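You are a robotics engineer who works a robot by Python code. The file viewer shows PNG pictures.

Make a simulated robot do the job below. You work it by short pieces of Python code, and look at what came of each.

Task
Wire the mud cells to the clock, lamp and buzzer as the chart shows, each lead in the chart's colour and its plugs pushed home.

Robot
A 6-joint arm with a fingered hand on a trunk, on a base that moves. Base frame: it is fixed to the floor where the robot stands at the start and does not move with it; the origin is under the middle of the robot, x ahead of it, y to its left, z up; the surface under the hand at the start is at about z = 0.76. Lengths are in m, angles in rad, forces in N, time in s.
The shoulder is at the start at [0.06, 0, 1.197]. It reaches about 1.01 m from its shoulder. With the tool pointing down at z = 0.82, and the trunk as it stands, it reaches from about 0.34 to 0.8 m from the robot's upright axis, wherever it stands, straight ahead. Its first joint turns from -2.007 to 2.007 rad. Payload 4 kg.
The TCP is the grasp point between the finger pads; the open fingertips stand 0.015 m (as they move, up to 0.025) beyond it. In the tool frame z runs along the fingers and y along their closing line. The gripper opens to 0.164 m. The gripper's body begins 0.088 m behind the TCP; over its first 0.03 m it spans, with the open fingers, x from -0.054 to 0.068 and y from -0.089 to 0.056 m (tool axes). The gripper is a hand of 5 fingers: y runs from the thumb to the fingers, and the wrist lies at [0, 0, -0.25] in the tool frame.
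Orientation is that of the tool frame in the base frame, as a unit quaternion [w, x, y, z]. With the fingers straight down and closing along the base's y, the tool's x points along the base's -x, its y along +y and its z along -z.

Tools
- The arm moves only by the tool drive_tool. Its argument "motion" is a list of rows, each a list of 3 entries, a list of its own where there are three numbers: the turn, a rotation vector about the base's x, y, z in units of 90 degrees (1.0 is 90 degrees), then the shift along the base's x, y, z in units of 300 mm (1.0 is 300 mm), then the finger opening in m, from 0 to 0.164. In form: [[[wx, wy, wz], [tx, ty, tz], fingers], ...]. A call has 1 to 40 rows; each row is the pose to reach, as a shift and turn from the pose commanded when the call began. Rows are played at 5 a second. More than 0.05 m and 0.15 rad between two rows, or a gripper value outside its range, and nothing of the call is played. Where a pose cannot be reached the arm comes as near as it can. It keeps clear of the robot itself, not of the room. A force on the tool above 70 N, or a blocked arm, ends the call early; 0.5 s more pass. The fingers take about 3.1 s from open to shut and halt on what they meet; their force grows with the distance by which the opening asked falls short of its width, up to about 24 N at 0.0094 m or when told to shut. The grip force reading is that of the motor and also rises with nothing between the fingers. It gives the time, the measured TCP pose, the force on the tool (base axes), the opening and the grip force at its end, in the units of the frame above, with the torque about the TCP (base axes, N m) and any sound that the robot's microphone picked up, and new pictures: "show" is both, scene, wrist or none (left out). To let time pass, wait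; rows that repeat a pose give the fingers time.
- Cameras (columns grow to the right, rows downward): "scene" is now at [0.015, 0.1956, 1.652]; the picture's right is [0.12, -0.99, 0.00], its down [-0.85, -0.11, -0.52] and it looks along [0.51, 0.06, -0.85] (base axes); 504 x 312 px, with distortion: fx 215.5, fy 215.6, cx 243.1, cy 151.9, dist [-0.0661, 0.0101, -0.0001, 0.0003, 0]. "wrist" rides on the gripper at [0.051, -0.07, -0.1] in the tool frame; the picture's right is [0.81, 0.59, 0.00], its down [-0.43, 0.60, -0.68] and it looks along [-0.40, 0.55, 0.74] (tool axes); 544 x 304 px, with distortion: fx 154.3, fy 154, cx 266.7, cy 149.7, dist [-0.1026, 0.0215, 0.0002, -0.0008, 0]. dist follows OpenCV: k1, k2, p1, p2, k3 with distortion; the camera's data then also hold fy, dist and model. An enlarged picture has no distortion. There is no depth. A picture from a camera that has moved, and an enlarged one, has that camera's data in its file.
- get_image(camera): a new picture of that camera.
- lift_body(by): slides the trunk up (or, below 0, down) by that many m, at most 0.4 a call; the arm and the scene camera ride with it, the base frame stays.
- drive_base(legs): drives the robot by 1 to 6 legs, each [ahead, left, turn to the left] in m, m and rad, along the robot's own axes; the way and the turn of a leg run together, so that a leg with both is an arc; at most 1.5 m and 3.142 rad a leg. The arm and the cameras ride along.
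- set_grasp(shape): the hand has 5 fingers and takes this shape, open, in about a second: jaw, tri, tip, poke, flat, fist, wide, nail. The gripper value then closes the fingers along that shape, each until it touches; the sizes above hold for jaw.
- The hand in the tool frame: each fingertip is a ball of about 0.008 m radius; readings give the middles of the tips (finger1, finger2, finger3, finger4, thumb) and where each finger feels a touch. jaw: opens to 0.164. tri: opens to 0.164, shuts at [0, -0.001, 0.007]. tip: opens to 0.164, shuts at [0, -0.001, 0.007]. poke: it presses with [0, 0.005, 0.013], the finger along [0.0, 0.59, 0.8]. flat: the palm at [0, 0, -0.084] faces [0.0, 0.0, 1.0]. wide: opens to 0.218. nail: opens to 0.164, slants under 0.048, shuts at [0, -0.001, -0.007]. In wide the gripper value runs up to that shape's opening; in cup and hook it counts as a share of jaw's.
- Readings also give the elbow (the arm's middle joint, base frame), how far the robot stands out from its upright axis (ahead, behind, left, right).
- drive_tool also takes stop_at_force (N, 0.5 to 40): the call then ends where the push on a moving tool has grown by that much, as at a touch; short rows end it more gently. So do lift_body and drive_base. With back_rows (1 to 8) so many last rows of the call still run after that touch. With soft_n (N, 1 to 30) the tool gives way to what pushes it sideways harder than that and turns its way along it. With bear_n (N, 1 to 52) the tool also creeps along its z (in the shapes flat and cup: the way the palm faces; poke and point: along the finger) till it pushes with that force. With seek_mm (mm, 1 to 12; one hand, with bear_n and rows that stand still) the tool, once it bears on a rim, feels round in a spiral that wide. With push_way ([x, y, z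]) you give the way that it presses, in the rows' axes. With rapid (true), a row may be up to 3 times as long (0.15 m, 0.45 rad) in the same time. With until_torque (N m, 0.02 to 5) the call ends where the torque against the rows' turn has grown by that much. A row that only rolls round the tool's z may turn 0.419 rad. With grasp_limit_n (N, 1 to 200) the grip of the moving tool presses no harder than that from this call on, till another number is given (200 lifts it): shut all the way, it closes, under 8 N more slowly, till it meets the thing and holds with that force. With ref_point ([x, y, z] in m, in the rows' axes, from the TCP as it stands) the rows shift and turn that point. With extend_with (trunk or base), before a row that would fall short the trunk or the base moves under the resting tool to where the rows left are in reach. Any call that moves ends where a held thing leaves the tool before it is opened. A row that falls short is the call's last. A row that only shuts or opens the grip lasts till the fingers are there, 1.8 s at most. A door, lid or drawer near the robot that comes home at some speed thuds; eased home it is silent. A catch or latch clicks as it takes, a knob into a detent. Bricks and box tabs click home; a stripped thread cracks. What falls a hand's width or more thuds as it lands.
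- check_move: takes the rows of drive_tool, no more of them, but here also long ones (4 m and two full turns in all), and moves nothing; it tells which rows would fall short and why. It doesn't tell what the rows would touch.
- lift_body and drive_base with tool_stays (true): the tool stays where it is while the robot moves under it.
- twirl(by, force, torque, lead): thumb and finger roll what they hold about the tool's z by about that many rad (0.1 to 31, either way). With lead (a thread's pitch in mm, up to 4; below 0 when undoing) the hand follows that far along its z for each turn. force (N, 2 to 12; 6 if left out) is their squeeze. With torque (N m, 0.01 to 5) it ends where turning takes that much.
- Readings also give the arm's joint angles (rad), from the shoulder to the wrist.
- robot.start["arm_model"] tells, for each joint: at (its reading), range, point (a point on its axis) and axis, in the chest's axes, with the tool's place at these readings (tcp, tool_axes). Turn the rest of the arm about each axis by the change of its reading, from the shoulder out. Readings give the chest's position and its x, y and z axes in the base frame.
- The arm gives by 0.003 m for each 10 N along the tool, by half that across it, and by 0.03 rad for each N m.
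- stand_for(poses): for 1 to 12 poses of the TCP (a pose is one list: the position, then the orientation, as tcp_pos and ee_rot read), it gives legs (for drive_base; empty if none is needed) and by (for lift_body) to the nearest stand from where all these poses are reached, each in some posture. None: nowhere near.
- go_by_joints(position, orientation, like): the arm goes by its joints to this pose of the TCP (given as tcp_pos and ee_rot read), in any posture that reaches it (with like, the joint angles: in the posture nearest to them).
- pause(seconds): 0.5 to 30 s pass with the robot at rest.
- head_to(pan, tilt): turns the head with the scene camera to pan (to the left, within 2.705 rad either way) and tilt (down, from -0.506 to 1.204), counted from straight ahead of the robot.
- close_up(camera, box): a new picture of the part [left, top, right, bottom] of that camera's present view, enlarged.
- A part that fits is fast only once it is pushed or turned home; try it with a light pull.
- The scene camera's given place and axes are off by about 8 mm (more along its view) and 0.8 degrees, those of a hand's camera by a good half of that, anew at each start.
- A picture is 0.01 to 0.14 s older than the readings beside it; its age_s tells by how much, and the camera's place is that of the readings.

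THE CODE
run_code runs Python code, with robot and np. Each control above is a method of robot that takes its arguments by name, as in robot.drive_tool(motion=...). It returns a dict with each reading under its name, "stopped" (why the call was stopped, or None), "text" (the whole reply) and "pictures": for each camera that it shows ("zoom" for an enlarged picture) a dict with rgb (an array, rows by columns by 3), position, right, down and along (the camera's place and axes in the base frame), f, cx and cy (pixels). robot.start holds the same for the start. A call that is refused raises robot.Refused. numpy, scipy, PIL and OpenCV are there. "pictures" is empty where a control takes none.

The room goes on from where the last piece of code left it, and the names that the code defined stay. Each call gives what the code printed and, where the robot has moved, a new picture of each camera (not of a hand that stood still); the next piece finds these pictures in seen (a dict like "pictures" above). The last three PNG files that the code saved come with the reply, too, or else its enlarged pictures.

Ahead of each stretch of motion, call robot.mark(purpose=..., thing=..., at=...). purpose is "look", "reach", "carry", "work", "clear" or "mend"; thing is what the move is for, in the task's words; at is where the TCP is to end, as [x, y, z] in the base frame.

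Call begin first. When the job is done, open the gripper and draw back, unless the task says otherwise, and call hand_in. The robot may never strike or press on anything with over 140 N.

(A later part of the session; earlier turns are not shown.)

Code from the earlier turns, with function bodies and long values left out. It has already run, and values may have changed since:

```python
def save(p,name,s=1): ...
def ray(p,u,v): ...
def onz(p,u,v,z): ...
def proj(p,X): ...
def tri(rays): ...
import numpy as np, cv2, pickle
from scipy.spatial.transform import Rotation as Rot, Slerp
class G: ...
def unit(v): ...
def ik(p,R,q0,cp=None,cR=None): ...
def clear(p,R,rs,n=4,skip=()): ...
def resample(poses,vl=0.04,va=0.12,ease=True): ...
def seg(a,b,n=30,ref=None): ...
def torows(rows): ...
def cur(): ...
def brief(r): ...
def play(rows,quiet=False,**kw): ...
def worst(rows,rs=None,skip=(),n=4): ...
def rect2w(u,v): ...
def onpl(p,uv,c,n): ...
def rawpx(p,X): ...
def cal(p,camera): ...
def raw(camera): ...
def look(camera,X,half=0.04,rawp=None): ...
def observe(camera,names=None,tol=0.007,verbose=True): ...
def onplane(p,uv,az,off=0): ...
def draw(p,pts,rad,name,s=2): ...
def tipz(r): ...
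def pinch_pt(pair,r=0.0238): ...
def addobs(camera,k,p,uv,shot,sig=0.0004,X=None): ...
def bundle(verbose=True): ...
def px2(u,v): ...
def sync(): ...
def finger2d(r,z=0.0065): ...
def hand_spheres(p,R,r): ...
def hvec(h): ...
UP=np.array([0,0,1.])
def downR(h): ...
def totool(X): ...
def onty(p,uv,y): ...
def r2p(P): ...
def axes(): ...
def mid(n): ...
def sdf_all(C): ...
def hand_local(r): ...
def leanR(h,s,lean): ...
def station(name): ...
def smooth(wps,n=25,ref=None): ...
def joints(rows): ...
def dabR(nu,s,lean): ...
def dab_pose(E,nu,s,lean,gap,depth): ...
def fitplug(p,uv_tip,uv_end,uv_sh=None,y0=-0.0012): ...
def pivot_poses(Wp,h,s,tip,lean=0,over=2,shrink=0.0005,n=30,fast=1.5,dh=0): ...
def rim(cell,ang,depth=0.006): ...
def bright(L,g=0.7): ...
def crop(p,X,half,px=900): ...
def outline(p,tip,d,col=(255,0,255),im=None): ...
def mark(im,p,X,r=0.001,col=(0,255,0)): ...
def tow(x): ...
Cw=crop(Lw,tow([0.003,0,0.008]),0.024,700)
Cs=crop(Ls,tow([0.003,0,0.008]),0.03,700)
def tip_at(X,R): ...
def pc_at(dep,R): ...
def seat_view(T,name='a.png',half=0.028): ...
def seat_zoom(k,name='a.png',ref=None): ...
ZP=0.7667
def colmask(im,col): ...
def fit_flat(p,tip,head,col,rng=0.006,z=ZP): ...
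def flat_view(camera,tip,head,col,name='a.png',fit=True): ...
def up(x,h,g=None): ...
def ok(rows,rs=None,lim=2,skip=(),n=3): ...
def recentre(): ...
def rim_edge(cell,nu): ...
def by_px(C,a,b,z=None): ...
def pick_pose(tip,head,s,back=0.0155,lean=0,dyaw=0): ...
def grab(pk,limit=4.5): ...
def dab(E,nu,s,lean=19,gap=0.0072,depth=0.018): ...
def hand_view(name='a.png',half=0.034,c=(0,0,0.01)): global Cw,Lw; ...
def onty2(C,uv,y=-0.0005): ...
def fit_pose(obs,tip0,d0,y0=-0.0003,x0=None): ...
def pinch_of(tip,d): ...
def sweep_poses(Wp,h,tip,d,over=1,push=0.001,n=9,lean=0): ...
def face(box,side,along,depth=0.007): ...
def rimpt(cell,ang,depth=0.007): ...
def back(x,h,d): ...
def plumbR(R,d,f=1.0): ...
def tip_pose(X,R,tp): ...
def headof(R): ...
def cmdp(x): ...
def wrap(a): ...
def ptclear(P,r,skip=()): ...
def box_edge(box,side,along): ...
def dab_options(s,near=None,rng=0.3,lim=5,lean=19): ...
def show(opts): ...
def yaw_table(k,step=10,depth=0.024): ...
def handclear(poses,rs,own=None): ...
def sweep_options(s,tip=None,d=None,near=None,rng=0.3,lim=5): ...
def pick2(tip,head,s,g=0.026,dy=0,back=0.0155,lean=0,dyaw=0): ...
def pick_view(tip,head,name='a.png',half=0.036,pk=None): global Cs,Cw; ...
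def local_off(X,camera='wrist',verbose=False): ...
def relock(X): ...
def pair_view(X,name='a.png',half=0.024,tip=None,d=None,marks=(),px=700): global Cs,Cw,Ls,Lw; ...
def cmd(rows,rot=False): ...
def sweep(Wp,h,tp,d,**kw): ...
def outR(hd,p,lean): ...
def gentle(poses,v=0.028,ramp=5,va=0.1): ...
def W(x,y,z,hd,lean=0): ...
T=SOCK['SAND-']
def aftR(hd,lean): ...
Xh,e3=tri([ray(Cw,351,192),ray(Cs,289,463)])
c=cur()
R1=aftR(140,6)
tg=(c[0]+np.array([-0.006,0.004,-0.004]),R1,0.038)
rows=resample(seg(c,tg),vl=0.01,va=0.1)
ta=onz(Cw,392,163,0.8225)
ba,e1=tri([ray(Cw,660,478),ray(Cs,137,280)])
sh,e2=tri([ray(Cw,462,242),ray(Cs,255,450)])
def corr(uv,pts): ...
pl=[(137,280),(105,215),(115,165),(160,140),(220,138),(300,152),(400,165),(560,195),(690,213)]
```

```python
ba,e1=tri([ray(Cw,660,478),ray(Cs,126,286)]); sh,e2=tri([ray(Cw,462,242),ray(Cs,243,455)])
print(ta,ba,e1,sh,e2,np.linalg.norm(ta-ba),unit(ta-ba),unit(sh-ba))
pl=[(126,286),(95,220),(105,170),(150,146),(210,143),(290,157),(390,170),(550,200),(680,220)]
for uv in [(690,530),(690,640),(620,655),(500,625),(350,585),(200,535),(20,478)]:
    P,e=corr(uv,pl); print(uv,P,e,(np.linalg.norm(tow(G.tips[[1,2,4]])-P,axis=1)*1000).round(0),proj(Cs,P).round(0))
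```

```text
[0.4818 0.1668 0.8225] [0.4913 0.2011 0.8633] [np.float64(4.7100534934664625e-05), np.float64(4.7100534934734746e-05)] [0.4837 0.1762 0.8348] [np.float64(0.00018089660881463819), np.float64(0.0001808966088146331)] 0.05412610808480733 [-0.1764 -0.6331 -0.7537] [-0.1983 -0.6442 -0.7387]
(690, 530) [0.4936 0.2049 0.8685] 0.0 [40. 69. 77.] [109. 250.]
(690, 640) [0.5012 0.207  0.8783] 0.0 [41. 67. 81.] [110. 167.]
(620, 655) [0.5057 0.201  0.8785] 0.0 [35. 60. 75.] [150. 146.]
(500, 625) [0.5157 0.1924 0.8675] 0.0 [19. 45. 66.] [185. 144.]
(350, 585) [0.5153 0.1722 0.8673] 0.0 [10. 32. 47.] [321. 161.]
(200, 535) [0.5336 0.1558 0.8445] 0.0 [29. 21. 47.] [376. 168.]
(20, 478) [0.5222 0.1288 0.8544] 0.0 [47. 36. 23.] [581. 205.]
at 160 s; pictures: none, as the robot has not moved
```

```python
c=cur(); w1=(c[0]+np.array([0.009,0.003,0.0]),c[1],0.044); w2=(w1[0]+np.array([0.0,0.002,0.045]),aftR(135,2),0.04); w3=(np.array([0.50,0.18,0.925]),downR(100),0.034)
rows=resample(smooth([c,w1,w2,w3]),vl=0.012,va=0.1); G.spare='out'
if ok(rows):
    robot.mark(purpose='mend',thing='yellow plug on SAND lid: pinch it again',at=[0.488,0.188,0.853])
    r=play(rows); relock(T)
    pair_view(T+UP*0.02+[0,0.02,0],'a.png',half=0.05)
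```

```text
12 rows [(29.5, 'SAND', 'tip1', 0), (33.3, 'CHALK', 'tip4', 0), (33.7, 'OCHRE', 'tip2', 0)] {'err': 0.0, 'step': [0.01, 0.01, 0.02, 0.02, 0.05, 0.1], 'j6': (0.76, 0.99), 'j7': (-0.86, -0.2), 'end': [0.02, 0.12, 2.04, 0.0, 0.99, -0.2]}
clock 163.0 | tcp_pos [0.4999, 0.181, 0.9263] | force [-0.2, 0.7, -1.4] | torque [0.0, 0.01, -0.03] | finger_gap 0.0366 | finger_force 4.4 | joint angles [0.019, 0.113, 0.0, 2.039, -0.005, 0.99, -0.199]
    {"joints allow a turn about the tool's z of": [3.142, -2.793]}
    off target mm [-0.1  1.   1.3] deg [-0.32 -0.03  0.14]
ow [-0.1  0.5  0. ] os [-1.2  1.2  0. ]
at 163 s; pictures: scene, wrist, a.png
```

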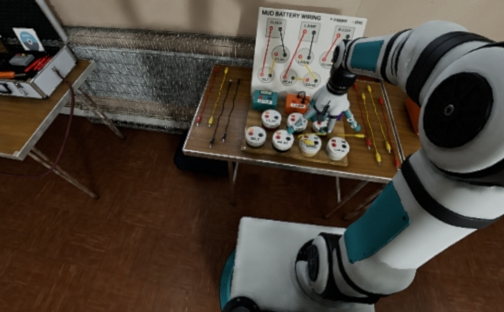

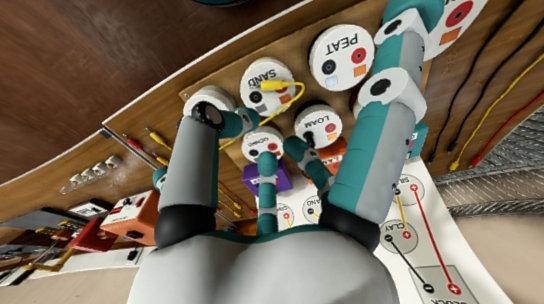

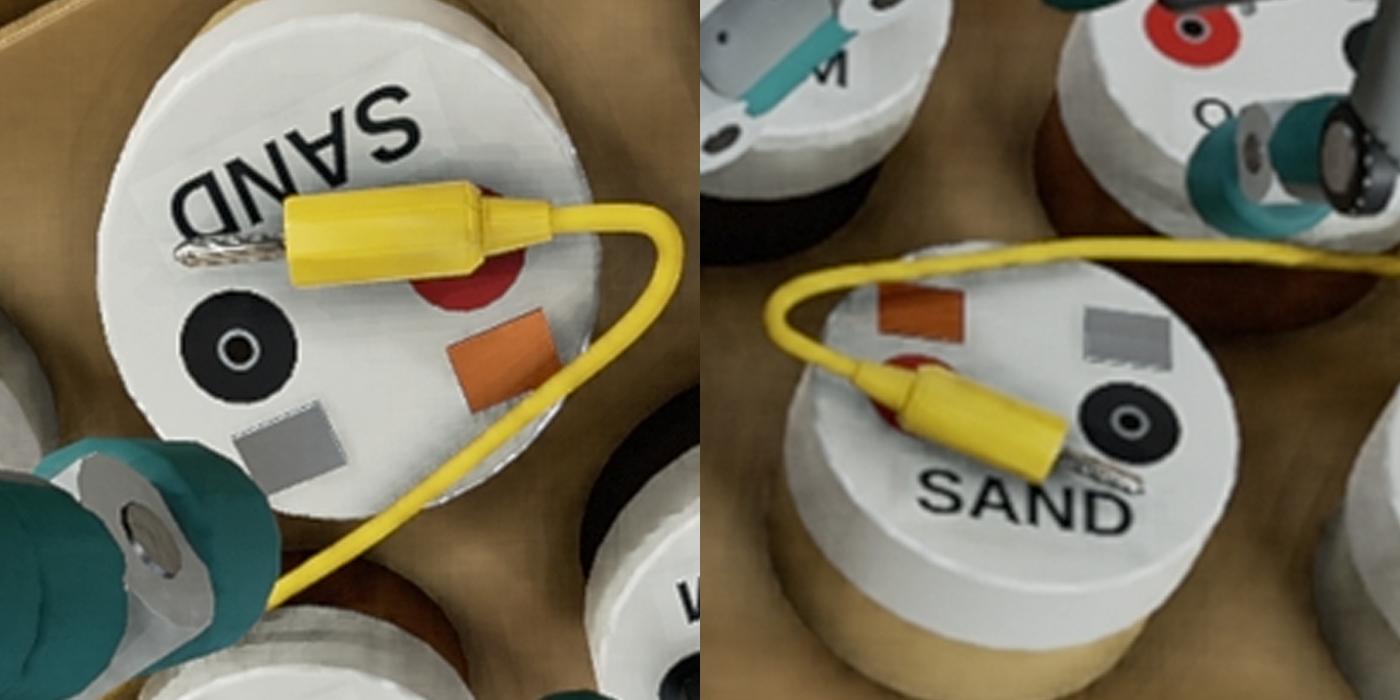

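```python
ta,e0=tri([ray(Cw,175,256),ray(Cs,442,489)]); ba,e1=tri([ray(Cw,552,220),ray(Cs,155,372)]); sh,e2=tri([ray(Cw,287,241),ray(Cs,348,450)])
print(ta,e0,ba,e1,sh,e2,np.linalg.norm(ta-ba),unit(ta-ba))
pl=[(155,372),(85,345),(70,315),(95,287),(200,268),(400,248),(550,248),(690,265)]
for uv in [(650,215),(672,260),(640,315),(560,385),(400,515),(280,597)]:
    P,e=corr(uv,pl); print(uv,P,e)
near=np.array([0.49,0.15,0])
show(dab_options(-1,near=near,rng=0.13,lim=3)); show(sweep_options(-1,near=near,rng=0.13,lim=3))
```

```text
[0.4742 0.1653 0.8278] [np.float64(0.00016065328168514095), np.float64(0.00016065328168524498)] [0.493  0.2161 0.8287] [np.float64(0.00019702727192200275), np.float64(0.0001970272719220828)] [0.4789 0.1818 0.8299] [np.float64(0.0005957704246839733), np.float64(0.0005957704246839743)] 0.05426714516222947 [-0.3473 -0.9376 -0.0167]
(650, 215) [0.4985 0.2291 0.8289] 0.0
(672, 260) [0.5034 0.2297 0.8349] 0.0
(640, 315) [0.5115 0.2233 0.8293] 0.0
(560, 385) [0.5173 0.2089 0.828 ] 0.0001
(400, 515) [0.5305 0.1757 0.8216] 0.0001
(280, 597) [0.5399 0.1472 0.815 ] 0.0

 PEAT: -164>178(9) -156>-174(9) -148>-166(9) 
 SAND: -180>162(9) -172>170(9) -164>178(9) -156>-174(9) -148>-166(9) 156>138(9) 164>146(9) 172>154(9) 
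 CHALK: -180>162(9) -172>170(9) -164>178(9) -156>-174(9) -148>-166(9) -116>-134(9) -108>-126(9) -100>-118(9) -92>-110(9) -84>-102(9) -76>-94(9) -68>-86(9) -60>-78(9) -52>-70(9) 156>138(9) 164>146(9) 172>154(9) 

 PEAT: -164>16(22) -156>24(23) -148>32(23) -140>40(17) -132>48(10) -124>56(4) -60>120(4) 
 SAND: -180>0(20) -172>8(20) -164>16(22) -156>24(23) -148>32(23) -140>40(17) -132>48(10) -124>56(4) -60>120(4) -4>176(3) 52>-128(3) 124>-56(8) 132>-48(16) 140>-40(18) 148>-32(20) 156>-24(22) 164>-16(22) 172>-8(20) 
 CHALK: -180>0(49) -172>8(42) -164>16(35) -156>24(29) -148>32(25) -140>40(22) -132>48(20) -124>56(20) -116>64(20) -108>72(22) -100>80(23) -92>88(24) -84>96(21) -76>104(19) -68>112(19) -60>120(18) -52>128(18) -44>136(18) -36>144(19) -28>152(8) -20>160(4) -12>168(4) -4>176(4) 52>-128(3) 124>-56(7) 132>-48(16) 140>-40(24) 148>-32(29) 156>-24(35) 164>-16(42) 172>-8(49) 
 LOAM: -124>56(4) 
 OCHRE: -180>0(4) -124>56(5) -116>64(12) -108>72(20) -100>80(27) -92>88(25) -84>96(17) -76>104(9) -68>112(4) 44>-136(4) 124>-56(3)
at 163 s; pictures: none, as the robot has not moved
```

```python
G.spare='in'
for nu in (-160,-148,-140,-132,-124):
    ps=[dab_pose(rim_edge('SAND',nu),nu,-1,19,0.0078,dp) for dp in (0.018,0)]; print(nu,handclear(ps,0.012,'SAND'),ik(ps[0][0],ps[0][1],G.q+[0,0,0,0,0,1]))
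d0=np.array([-0.82,0,0.57]); t0=np.array([0,0,0.006])+d0*0.033
for cell,a in (('SAND',40),('SAND',46),('SAND',52),('SAND',58),('SAND',-4),('SAND',4),('SAND',-12),('SAND',132),('CHALK',52),('CHALK',60),('OCHRE',140),('OCHRE',150)):
    Wp,h=rimpt(cell,a); arc=sweep_poses(Wp,h,t0,d0,n=4); print(cell,a,wrap(h),worst([back(arc[0],h,0.004)]+arc,rs=0.012,n=3))
```

```text
-160 (8.8, 'table', 'spare3') (array([0.1695, 0.0767, 2.5144, 0.5695, 0.3067, 0.8378]), 3.387540736093842e-08)
-148 (8.8, 'table', 'spare3') (array([0.2389, 0.1157, 2.4638, 0.6432, 0.401 , 0.5069]), 4.1870665380448455e-08)
-140 (4.3, 'CHALK', 'fin1') (array([0.2742, 0.1479, 2.4208, 0.6441, 0.4663, 0.3435]), 4.131840350208187e-08)
-132 (-1.6, 'CHALK', 'fin2') (array([0.3004, 0.1833, 2.372 , 0.625 , 0.531 , 0.2072]), 4.215179923865017e-08)
-124 (-10.9, 'CHALK', 'fin2') (array([0.3179, 0.2208, 2.3187, 0.5949, 0.5943, 0.089 ]), 3.680914147671337e-08)
SAND 40 -140 [(-3.0, 'plug LOAM-', 'fin1', 0), (1.7, 'LOAM', 'tip1', 0), (3.2, 'CLAY', 'spare0', 0)]
SAND 46 -134 [(1.7, 'LOAM', 'tip1', 0), (3.2, 'CLAY', 'spare0', 0), (3.2, 'SAND', 'spare3', 0)]
SAND 52 -128 [(2.1, 'LOAM', 'tip1', 0), (3.2, 'CLAY', 'spare0', 0), (3.2, 'SAND', 'spare3', 0)]
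SAND 58 -122 [(2.4, 'PEAT', 'tip4', 0), (3.2, 'SAND', 'spare3', 0), (3.4, 'CLAY', 'spare0', 0)]
SAND -4 176 [(2.3, 'OCHRE', 'tip1', 0), (3.2, 'LAMP', 'spare0', 0), (3.2, 'SAND', 'spare3', 0)]
SAND 4 -176 [(2.0, 'LOAM', 'tip4', 0), (3.2, 'SAND', 'spare3', 0), (4.1, 'LAMP', 'spare0', 0)]
SAND -12 168 [(1.7, 'OCHRE', 'tip1', 0), (3.2, 'LAMP', 'spare0', 0), (3.2, 'SAND', 'spare3', 0)]
SAND 132 -48 [(3.2, 'SAND', 'spare3', 0), (15.2, 'PEAT', 'tip1', 1), (16.4, 'CHALK', 'spare3', 1)]
CHALK 52 -128 [(2.0, 'OCHRE', 'tip1', 0), (3.2, 'CHALK', 'spare3', 0), (3.2, 'LOAM', 'spare0', 0)]
CHALK 60 -120 [(1.9, 'SAND', 'tip4', 0), (3.2, 'CHALK', 'spare3', 0), (5.4, 'LOAM', 'spare0', 0)]
OCHRE 140 -40 [(1.7, 'SAND', 'tip4', 0), (3.2, 'OCHRE', 'spare3', 0), (20.1, 'plug LOAM-', 'fin2', 0)]
OCHRE 150 -30 [(1.7, 'SAND', 'tip1', 0), (3.2, 'OCHRE', 'spare3', 0), (25.5, 'CHALK', 'fin4', 1)]
at 163 s; pictures: none, as the robot has not moved
```

```python
tipA=np.array([0.4742,0.1653,0.8277]); hA=-110.3
pk=up(pick2(tipA,hA,-1,g=0.026,lean=3),0.0612)
G.spare='out'; c=cur(); rows=resample(smooth([c,up(pk,0.045),up(pk,0.016)]),vl=0.02,va=0.12)
print(clear(pk[0],pk[1],0.021,4))
if ok(rows):
    r=play(rows); pick_view(tipA,hA,pk=pk)
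```

```text
[(-0.2, 'SAND', 'tip2'), (22.7, 'PEAT', 'spare0'), (35.8, 'CHALK', 'spare3'), (36.5, 'LOAM', 'fin1')]
8 rows [(15.8, 'SAND', 'tip2', 7), (38.7, 'PEAT', 'spare0', 7), (44.8, 'CHALK', 'spare3', 7)] {'err': 0.0, 'step': [0.0, 0.03, 0.02, 0.01, 0.04, 0.1], 'j6': (0.78, 0.98), 'j7': (-0.16, 0.28), 'end': [0.02, 0.19, 2.16, 0.07, 0.78, 0.28]}
clock 165.1 | tcp_pos [0.4848, 0.192, 0.8535] | force [0.1, 1.0, 0.2] | torque [-0.01, 0.02, 0.03] | finger_gap 0.0284 | finger_force 2.6 | joint angles [0.019, 0.187, 0.0, 2.159, 0.066, 0.782, 0.284]
    {"joints allow a turn about the tool's z of": [2.618, -3.316]}
    off target mm [-1.3 -2.1  1. ] deg [-0.25  0.17  0.  ]
at 165 s; pictures: scene, wrist, a.png
```

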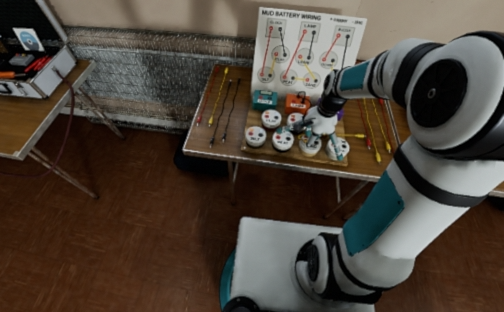

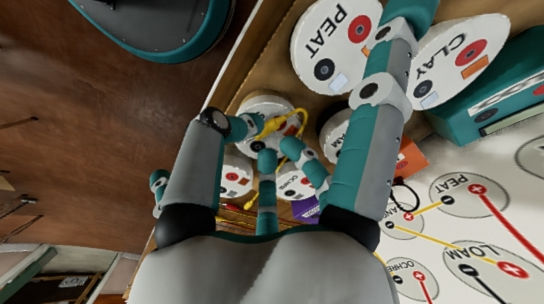

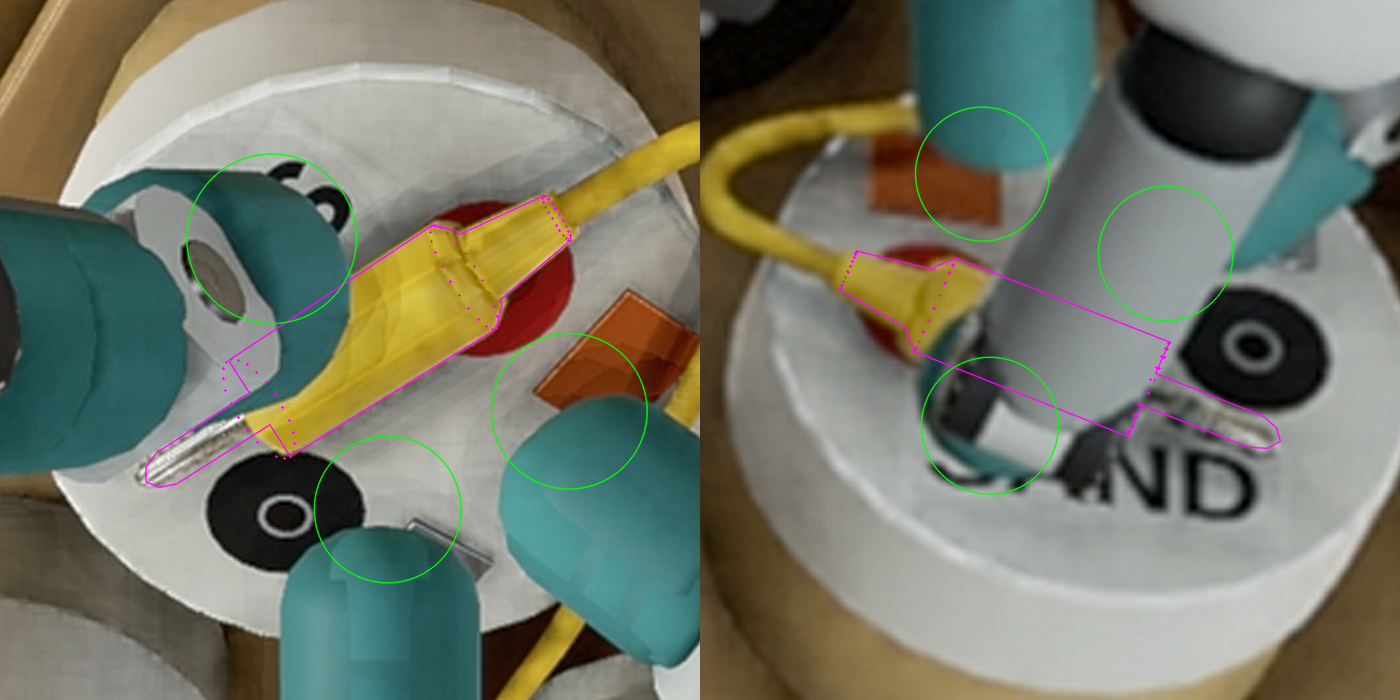

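```python
nu=-148; E=rim_edge('SAND',nu); dh=dab_pose(E,nu,-1,19,0.0078,-0.013)
G.spare='in'; a=(pk[0],pk[1],0.0); dh=(dh[0],dh[1],0.0)
path=resample(smooth([a,up(a,0.018),up(dh,0.016),dh]),vl=0.02,va=0.12)
print(worst(path[2:],rs=0.012),joints(path))
r=grab(pk); print(r.get('touch'))
tz=tow(G.tips[[1,2,4]])[:,2]
if 0.006<r['finger_gap']<0.013 and tz.max()<0.8335:
    robot.mark(purpose='carry',thing='yellow lead plug: to SAND rim to tilt it pin-down',at=[float(v) for v in dh[0]])
    r=play(path); print(r.get('touch'),G.tips[[1,2,4]].tolist()); relock(E)
tp_t=np.array([-0.0315,-0.001,0.0085]); d_t=np.array([-1.,0,0])
pair_view(tow([-0.005,0,0.01]),'a.png',half=0.036,tip=tow(tp_t),d=G.R.apply(d_t))
```

```text
[(7.1, 'SAND', 'tip1', 9), (25.9, 'CHALK', 'tip1', 9), (28.5, 'PEAT', 'spare0', 0), (39.8, 'table', 'spare3', 9)] {'err': 0.0, 'step': [0.03, 0.03, 0.03, 0.05, 0.04, 0.05], 'j6': (np.float64(0.48), np.float64(0.76)), 'j7': (np.float64(0.28), np.float64(0.66)), 'end': [0.24, 0.03, 2.45, 0.53, 0.48, 0.63]}
clock 166.6 | stopped stopped in row 3: the force on the tool changed by as much as was asked; the commanded pose now lies on the row's line, as far along as the tool got | tcp_pos [0.4874, 0.1963, 0.8374] | force [0.1, 0.2, 0.4] | torque [-0.04, -0.01, 0.0] | finger_gap 0.0263 | finger_force 0.1 | joint angles [0.014, 0.222, 0.0, 2.162, 0.068, 0.745, 0.286]
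    {'touch': [None, None, [-0.0141, 0.0135, 0.0155], None, None], "joints allow a turn about the tool's z of": [2.618, -3.316], 'stopped in row 3': "the force on the tool changed by as much as was asked; the commanded pose now lies on the row's line, as far along as the tool got"}
    off target mm [-0.1  0.1  4.9] deg [-0.25  0.17  0.  ]
   tips z [0.8307 0.8306 0.831 ]
clock 168.1 | tcp_pos [0.4871, 0.1968, 0.8374] | force [-0.6, -0.9, 3.2] | torque [-0.05, 0.0, -0.02] | finger_gap 0.0101 | finger_force 3.9 | joint angles [0.012, 0.222, 0.0, 2.162, 0.068, 0.744, 0.286]
    {'mean force': [0.48, -0.89, 3.0], 'touch': [None, [0.0067, 0.0067, 0.0088], [-0.0089, 0.0069, 0.011], None, [0.0001, -0.007, 0.0097]], "joints allow a turn about the tool's z of": [2.618, -3.316]}
    off target mm [-0.4  0.6  0. ] deg [-0.25  0.17  0.  ]
   tips [[0.0072, 0.0112, 0.006], [-0.0086, 0.0115, 0.0064], [0.0, -0.0111, 0.0071]] z [0.8317 0.8306 0.8303]
[None, [0.0067, 0.0067, 0.0088], [-0.0089, 0.0069, 0.011], None, [0.0001, -0.007, 0.0097]]
clock 171.0 | tcp_pos [0.4481, 0.1562, 0.8402] | force [0.9, 0.0, 0.1] | torque [-0.01, -0.03, 0.0] | finger_gap 0.0093 | finger_force 4.7 | joint angles [0.239, 0.028, 0.0, 2.452, 0.522, 0.487, 0.637]
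    {'touch': [None, [0.0069, 0.0044, 0.0095], [-0.0085, 0.0042, 0.0083], None, [0.0011, -0.0068, 0.0093]], "joints allow a turn about the tool's z of": [2.269, -3.665]}
    off target mm [-0.6  0.8  1.6] deg [-0.13  0.27  0.1 ]
[None, [0.0069, 0.0044, 0.0095], [-0.0085, 0.0042, 0.0083], None, [0.0011, -0.0068, 0.0093]] [[0.0082, 0.0101, 0.0061], [-0.0071, 0.0102, 0.0067], [0.0, -0.0111, 0.0071]]
ow [-0.8  2.   0. ] os [-1.  1.  0.]
at 172 s; pictures: scene, wrist, a.png
```

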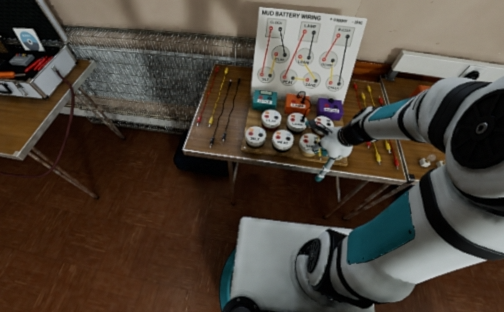

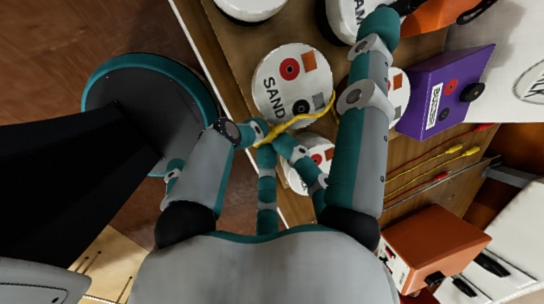

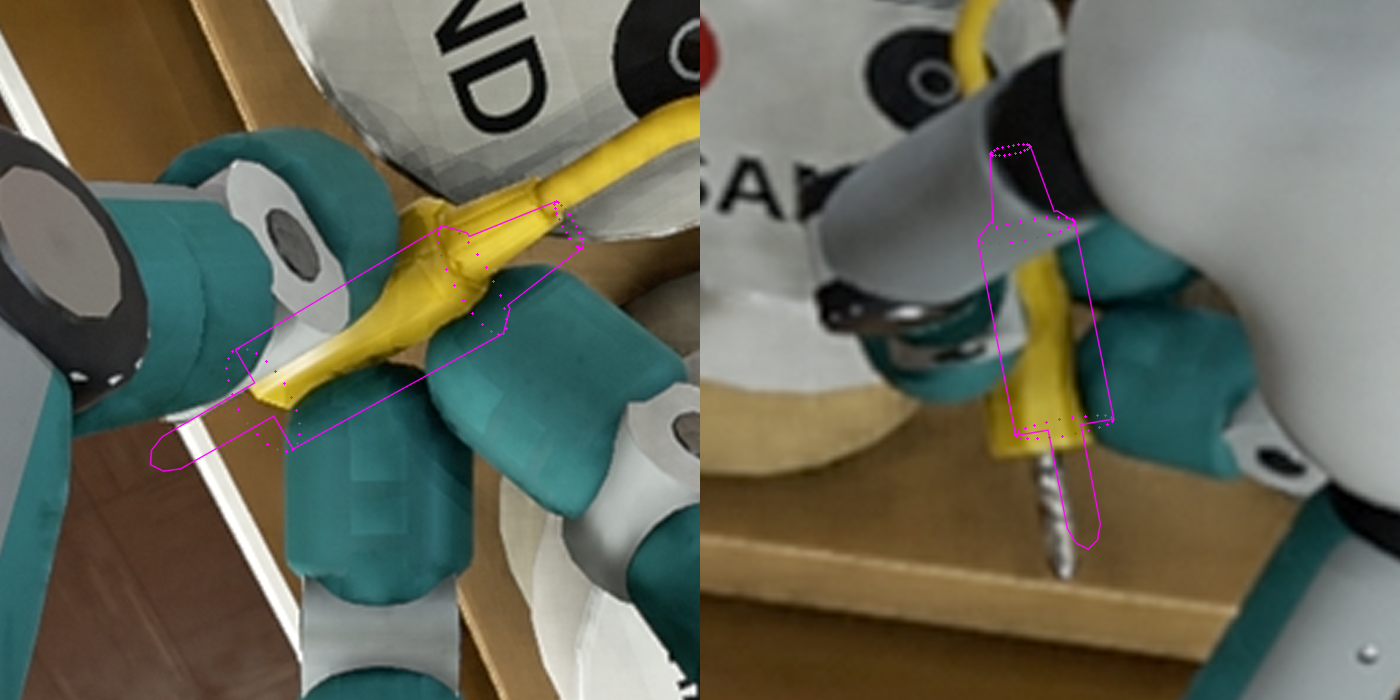

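```python
robot.mark(purpose='work',thing='tilt yellow plug pin-down on SAND rim',at=[float(v) for v in dab_pose(E,nu,-1,19,0.0078,0.018)[0]])
r=dab(E+G.ow,nu,-1,gap=0.0072); print(r.get('touch'))
d_t=np.array([-0.82,0,0.57]); tp_t=np.array([0,-0.001,0.006])+d_t*0.034
pair_view(tow([-0.005,0,0.012]),'a.png',half=0.036,tip=tow(tp_t),d=G.R.apply(d_t))
```

```text
clock 173.8 | tcp_pos [0.4466, 0.1555, 0.81] | force [-2.2, -1.5, 3.6] | torque [-0.01, -0.02, -0.03] | finger_gap 0.0087 | finger_force 4.5 | joint angles [0.239, 0.105, 0.0, 2.466, 0.625, 0.41, 0.522]
    {'touch': [None, [0.0072, 0.0056, 0.0074], None, None, [0.0037, -0.0048, 0.0072]], "joints allow a turn about the tool's z of": [2.443, -3.491]}
    off target mm [-2.4 -1.3  2.4] deg [-0.04  0.16  0.33]
   tips [[0.0082, 0.0115, 0.0071], [-0.006, 0.0083, 0.0041], [-0.0004, -0.0091, 0.0047]]
[None, [0.0072, 0.0056, 0.0074], None, None, [0.0037, -0.0048, 0.0072]]
at 174 s; pictures: scene, wrist, a.png
```

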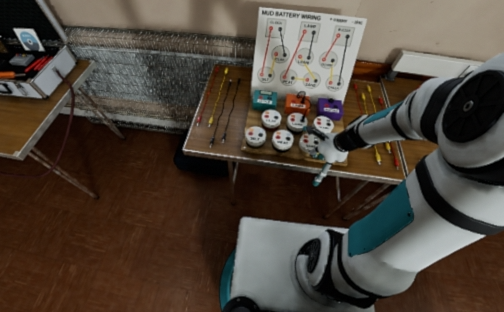

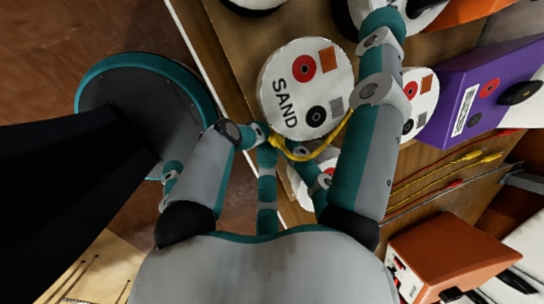

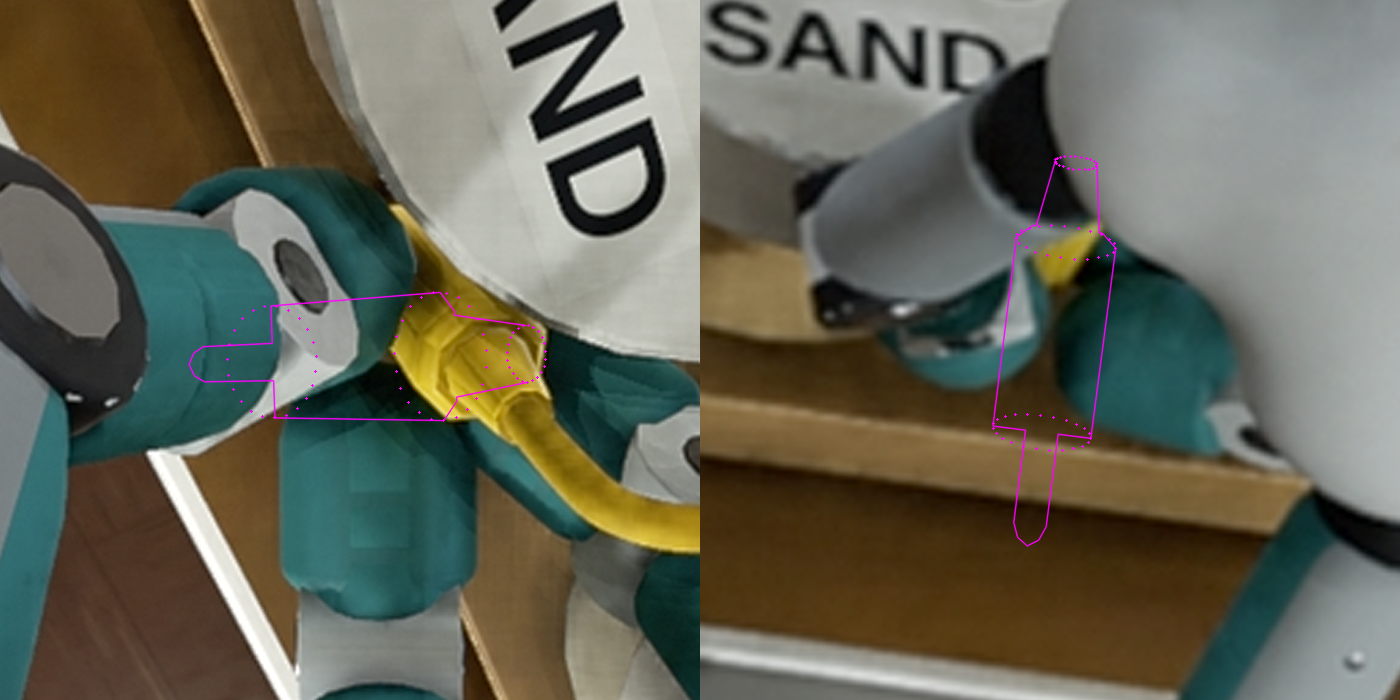

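```python
pair_view(tow([0.005,0,0.012]),'a.png',half=0.024)
```

```text
at 174 s; pictures: a.png
```

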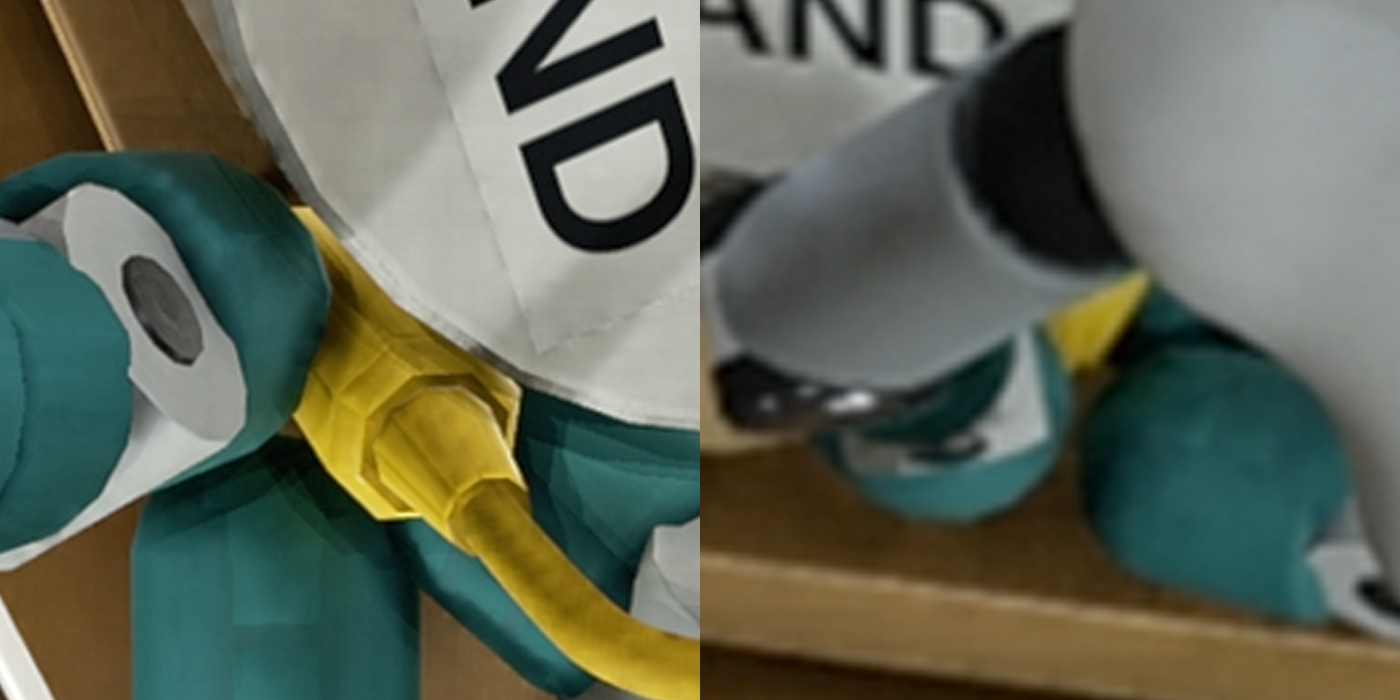

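```python
tp_t,d_t=fit_pose([(Cw,0.053,(490,517),0.0004),(Cw,0.0422,(410,418),0.0004),(Cw,0.016,(262,262),0.0012)],np.array([-0.005,0,0.04]),unit([-0.3,0,1.]),y0=0.0,x0=0.006)
print(tow(tp_t),G.R.apply(d_t),tow(tp_t-d_t*0.053))
pair_view(tow([0.005,0,0.012]),'a.png',half=0.024,tip=tow(tp_t),d=G.R.apply(d_t))
```

```text
tip [-0.0067 -0.0052  0.0405] dir [-0.371 -0.145  0.917] down 68.0 side -8.3 at pinch [ 0.0064 -0.0001  0.0081] pinch to tip 0.0354 res 1.0
[0.45   0.1661 0.7701] [-0.1316  0.2163 -0.9674] [0.457  0.1546 0.8214]
at 174 s; pictures: a.png
```

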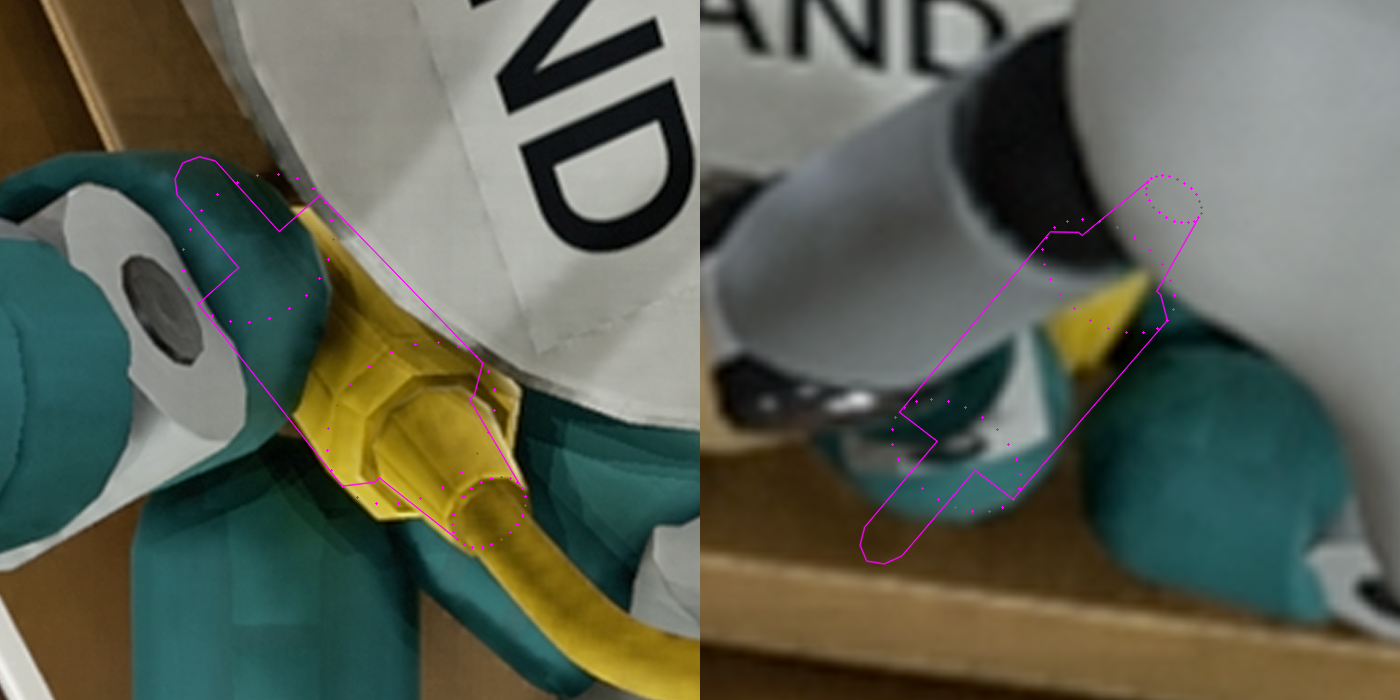

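```python
d_t=unit([-0.3,-0.1,0.95]); tp_t=np.array([0.0064,0,0.008])+d_t*0.034
R1=plumbR(downR(14),d_t,0.9); hov=tip_pose(T+G.ow+UP*0.016,R1,tp_t); print(hov[0])
c=cur(); w1=(c[0]+hvec(nu)*0.002+UP*0.012,c[1],G.cg); w2=(c[0]+hvec(nu)*0.002+UP*0.068,Slerp([0,1],Rot.concatenate([c[1],R1]))(0.4),G.cg)
rows=resample(smooth([c,w1,w2,hov]),vl=0.022,va=0.1); G.spare='in'
print([ptclear(p+R.apply(tp_t),0.002) for p,R,g in rows])
if ok(rows[1:],rs=0.012,lim=1):
    robot.mark(purpose='carry',thing='yellow lead plug to SAND − socket',at=[float(v) for v in hov[0]])
    r=play(rows); print(r.get('touch'),G.tips[[1,2,4]].tolist()); relock(T)
    pair_view(T+UP*0.028,'a.png',half=0.036,tip=tow(tp_t),d=G.R.apply(d_t),marks=[T+G.ow])
```

```text
[0.485 0.165 0.877]
[(0.5, 'board'), (2.3, 'SAND'), (2.7, 'SAND'), (5.6, 'SAND'), (13.4, 'SAND'), (13.8, 'SAND'), (14.0, 'SAND')]
6 rows [(2.2, 'SAND', 'tip1', 0), (20.7, 'CHALK', 'fin1', 0), (30.0, 'plug LOAM-', 'spare0', 5)] {'err': 0.0, 'step': [0.06, 0.06, 0.04, 0.15, 0.04, 0.18], 'j6': (0.44, 0.51), 'j7': (0.64, 1.28), 'end': [0.05, -0.0, 2.35, -0.01, 0.5, 1.28]}
clock 175.5 | stopped stopped in row 6: the held thing left the tool; the commanded pose is now the measured one | tcp_pos [0.4482, 0.1562, 0.8634] | force [0.0, -0.6, 0.0] | torque [0.03, 0.0, -0.01] | finger_gap 0.0 | finger_force 1.8 | joint angles [0.19, -0.051, 0.0, 2.449, 0.328, 0.508, 0.859]
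    {"joints allow a turn about the tool's z of": [2.094, -3.84], 'stopped in row 6': 'the held thing left the tool; the commanded pose is now the measured one'}
    off target mm [-36.8  -8.8 -13.6] deg [7.18 0.33 1.33]
None [[0.0066, 0.0063, 0.0083], [-0.0065, 0.0073, 0.0089], [-0.0002, -0.0056, 0.0069]]
ow [-1.1  1.9  0. ] os [-1.  1.  0.]
at 176 s; pictures: scene, wrist, a.png
```

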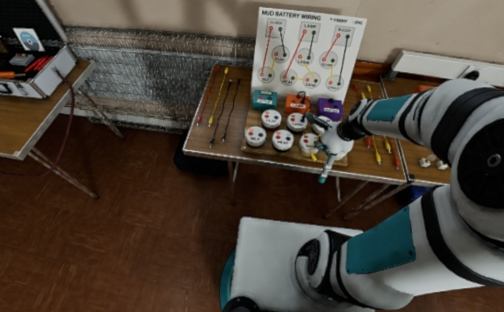

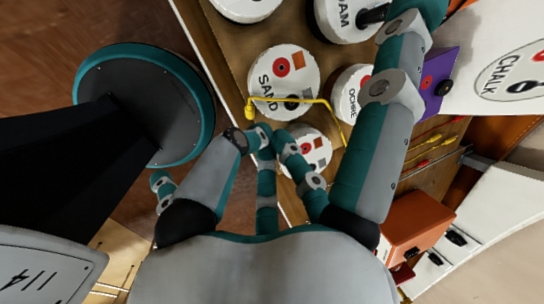

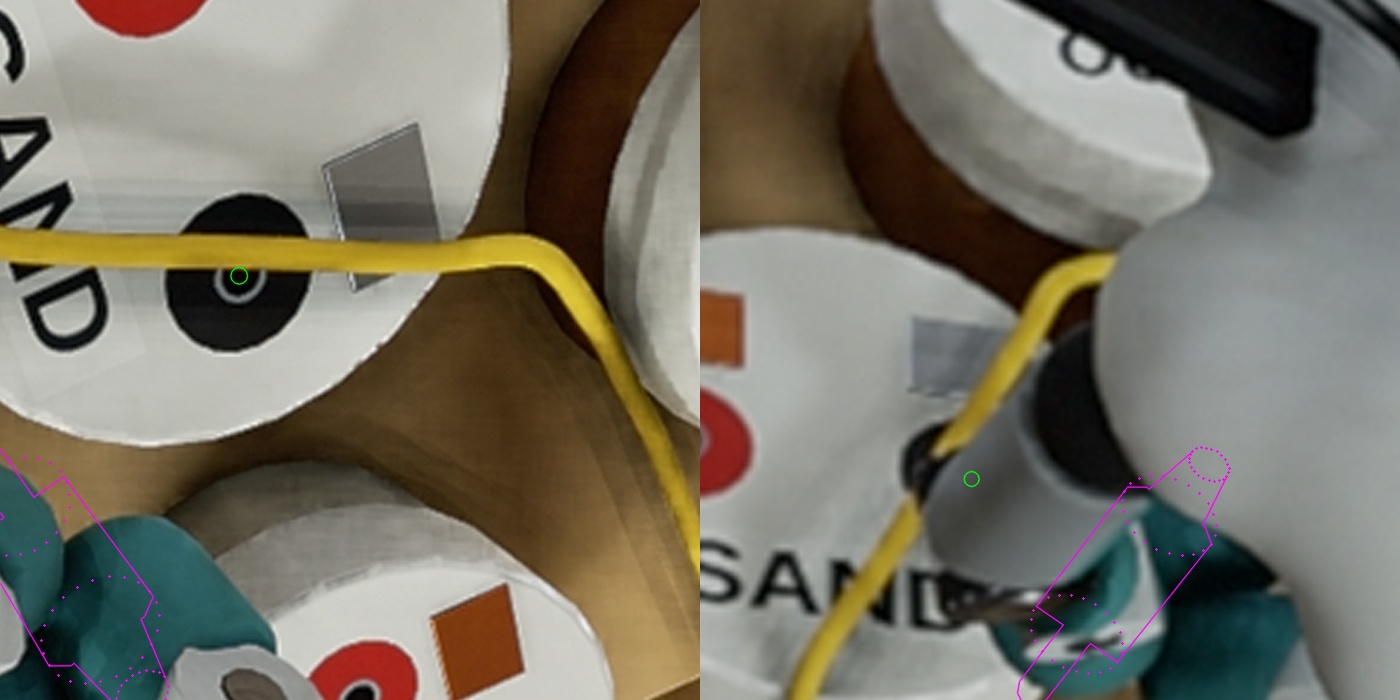

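```python
pair_view(np.array([0.45,0.165,0.80]),'a.png',half=0.042); Cw1,Cs1=Cw,Cs
L=look('scene',np.array([0.54,0.08,0.79]),0.12); save(bright(L,0.8),'b.png',2)
```

```text
at 176 s; pictures: a.png, b.png
```

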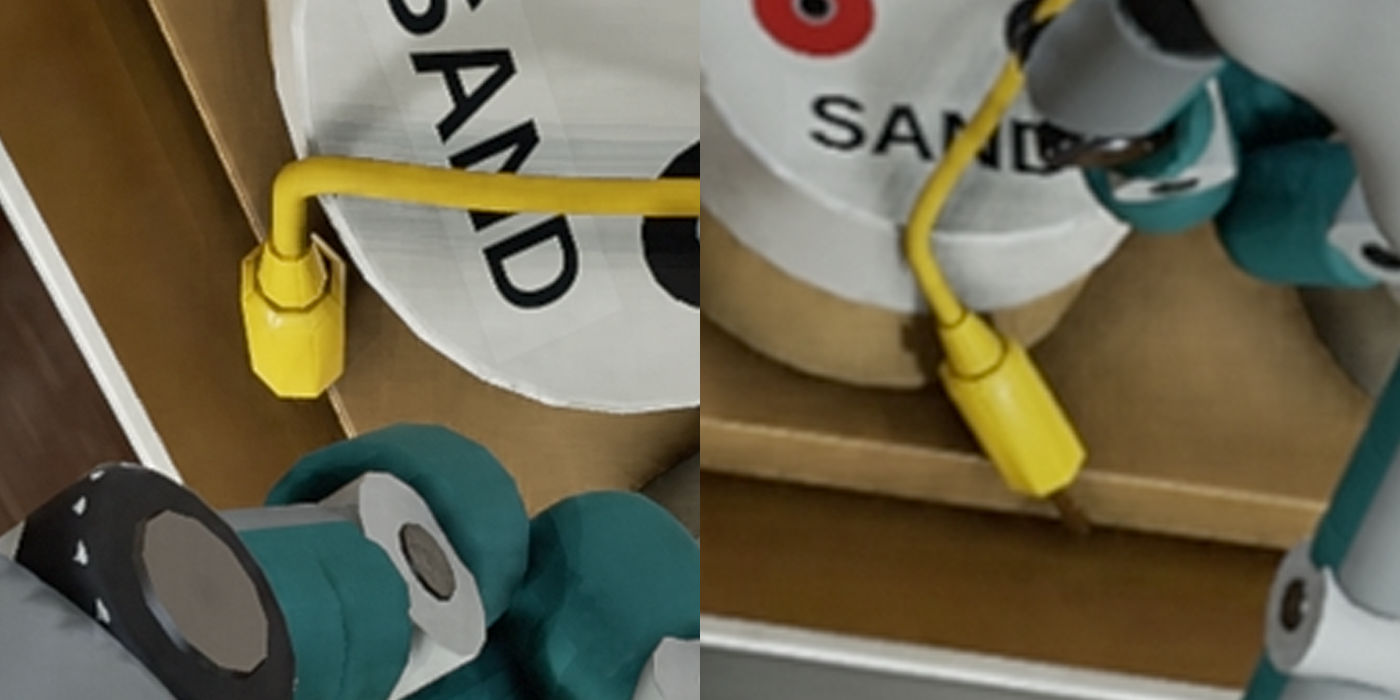

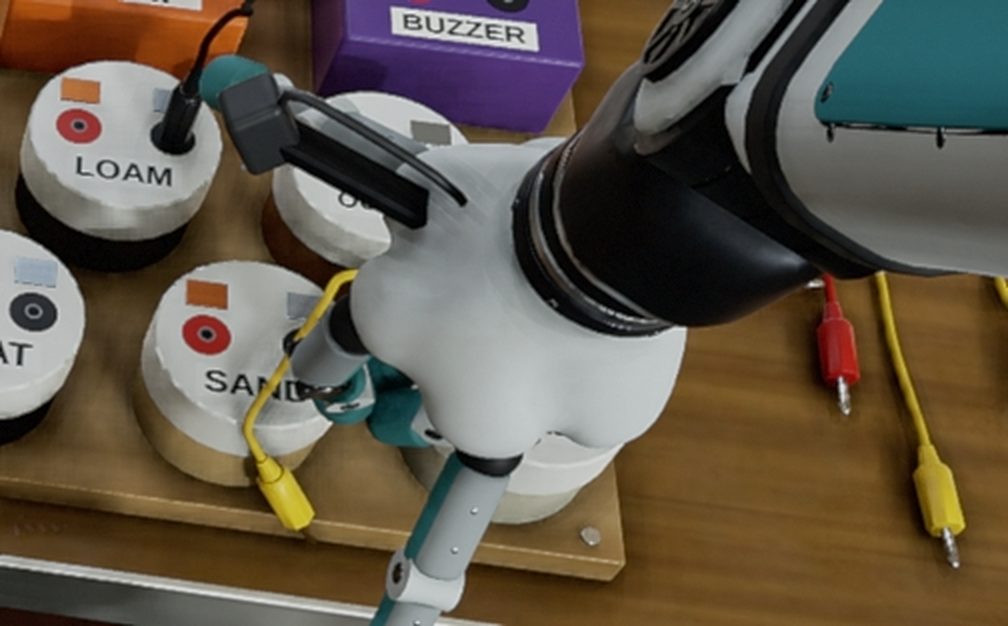

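```python
ba,e1=tri([ray(Cw1,290,250),ray(Cs1,252,318)]); sh,e2=tri([ray(Cw1,297,352),ray(Cs1,347,470)]); br,e3=tri([ray(Cw1,292,280),ray(Cs1,280,365)])
dA=unit(sh-ba); ta=ba+dA*0.054
print(ba,e1,sh,e2,br,e3,np.linalg.norm(sh-ba),dA,ta,onz(Cs1,387,532,0.7615),proj(Cs1,ta))
print('to wall',np.linalg.norm((ba+dA*0.021-mid('SAND')-G.ow)[:2])-0.0395)
```

```text
[0.4489 0.1813 0.8078] [np.float64(0.00041473169729710097), np.float64(0.0004147316972970312)] [0.4436 0.1593 0.776 ] [np.float64(0.00043736422935764896), np.float64(0.0004373642293576333)] [0.4475 0.1749 0.7978] [np.float64(3.601046040004802e-05), np.float64(3.601046040005162e-05)] 0.038955727484983556 [-0.1365 -0.5643 -0.8142] [0.4415 0.1508 0.7638] [0.4421 0.1486 0.7615] [377.0481 526.6264]
to wall 0.009627787138512575
at 176 s; pictures: none, as the robot has not moved
```

```python
tipB=np.array([0.581,-0.052,ZP]); hB=-68.
pk=pick2(tipB,hB,+1,g=0.026,dyaw=7,lean=3); G.spare='out'
c=cur(); w1=(c[0]+np.array([0.01,-0.02,0.04]),Slerp([0,1],Rot.concatenate([c[1],pk[1]]))(0.2),0.008)
rows=resample(smooth([c,w1,up(pk,0.115),up(pk,0.06)]),vl=0.035,va=0.13)
print(clear(pk[0],pk[1],0.021,4))
if ok(rows):
    robot.mark(purpose='mend',thing='yellow lead: take it by its other plug',at=[float(v) for v in pk[0]])
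    r=play(rows); relock(tipB); pick_view(tipB,hB,half=0.045)
```

```text
[(-0.8, 'table', 'tip1'), (7.7, 'OCHRE', 'spare3'), (9.1, 'board', 'spare3'), (9.5, 'CHALK', 'spare3')]
14 rows [(25.6, 'OCHRE', 'spare3', 13), (26.5, 'CHALK', 'spare3', 13), (36.1, 'SAND', 'tip4', 0)] {'err': 0.0, 'step': [0.02, 0.08, 0.09, 0.06, 0.06, 0.15], 'j6': (0.53, 1.03), 'j7': (0.95, 2.2), 'end': [0.41, 0.55, 1.68, 0.04, 0.96, 2.2]}
clock 179.1 | tcp_pos [0.566, -0.025, 0.8346] | force [-0.2, 0.3, 0.5] | torque [-0.02, 0.0, 0.07] | finger_gap 0.027 | finger_force 0.0 | joint angles [0.414, 0.543, 0.0, 1.684, 0.035, 0.956, 2.197]
    {"joints allow a turn about the tool's z of": [0.698, -5.061]}
    off target mm [-2.3 -1.3 -0.7] deg [-0.16  0.02 -0.08]
ow [ 0.5 -0.4  0. ] os [-1.   1.1  0. ]
at 179 s; pictures: scene, wrist, a.png
```

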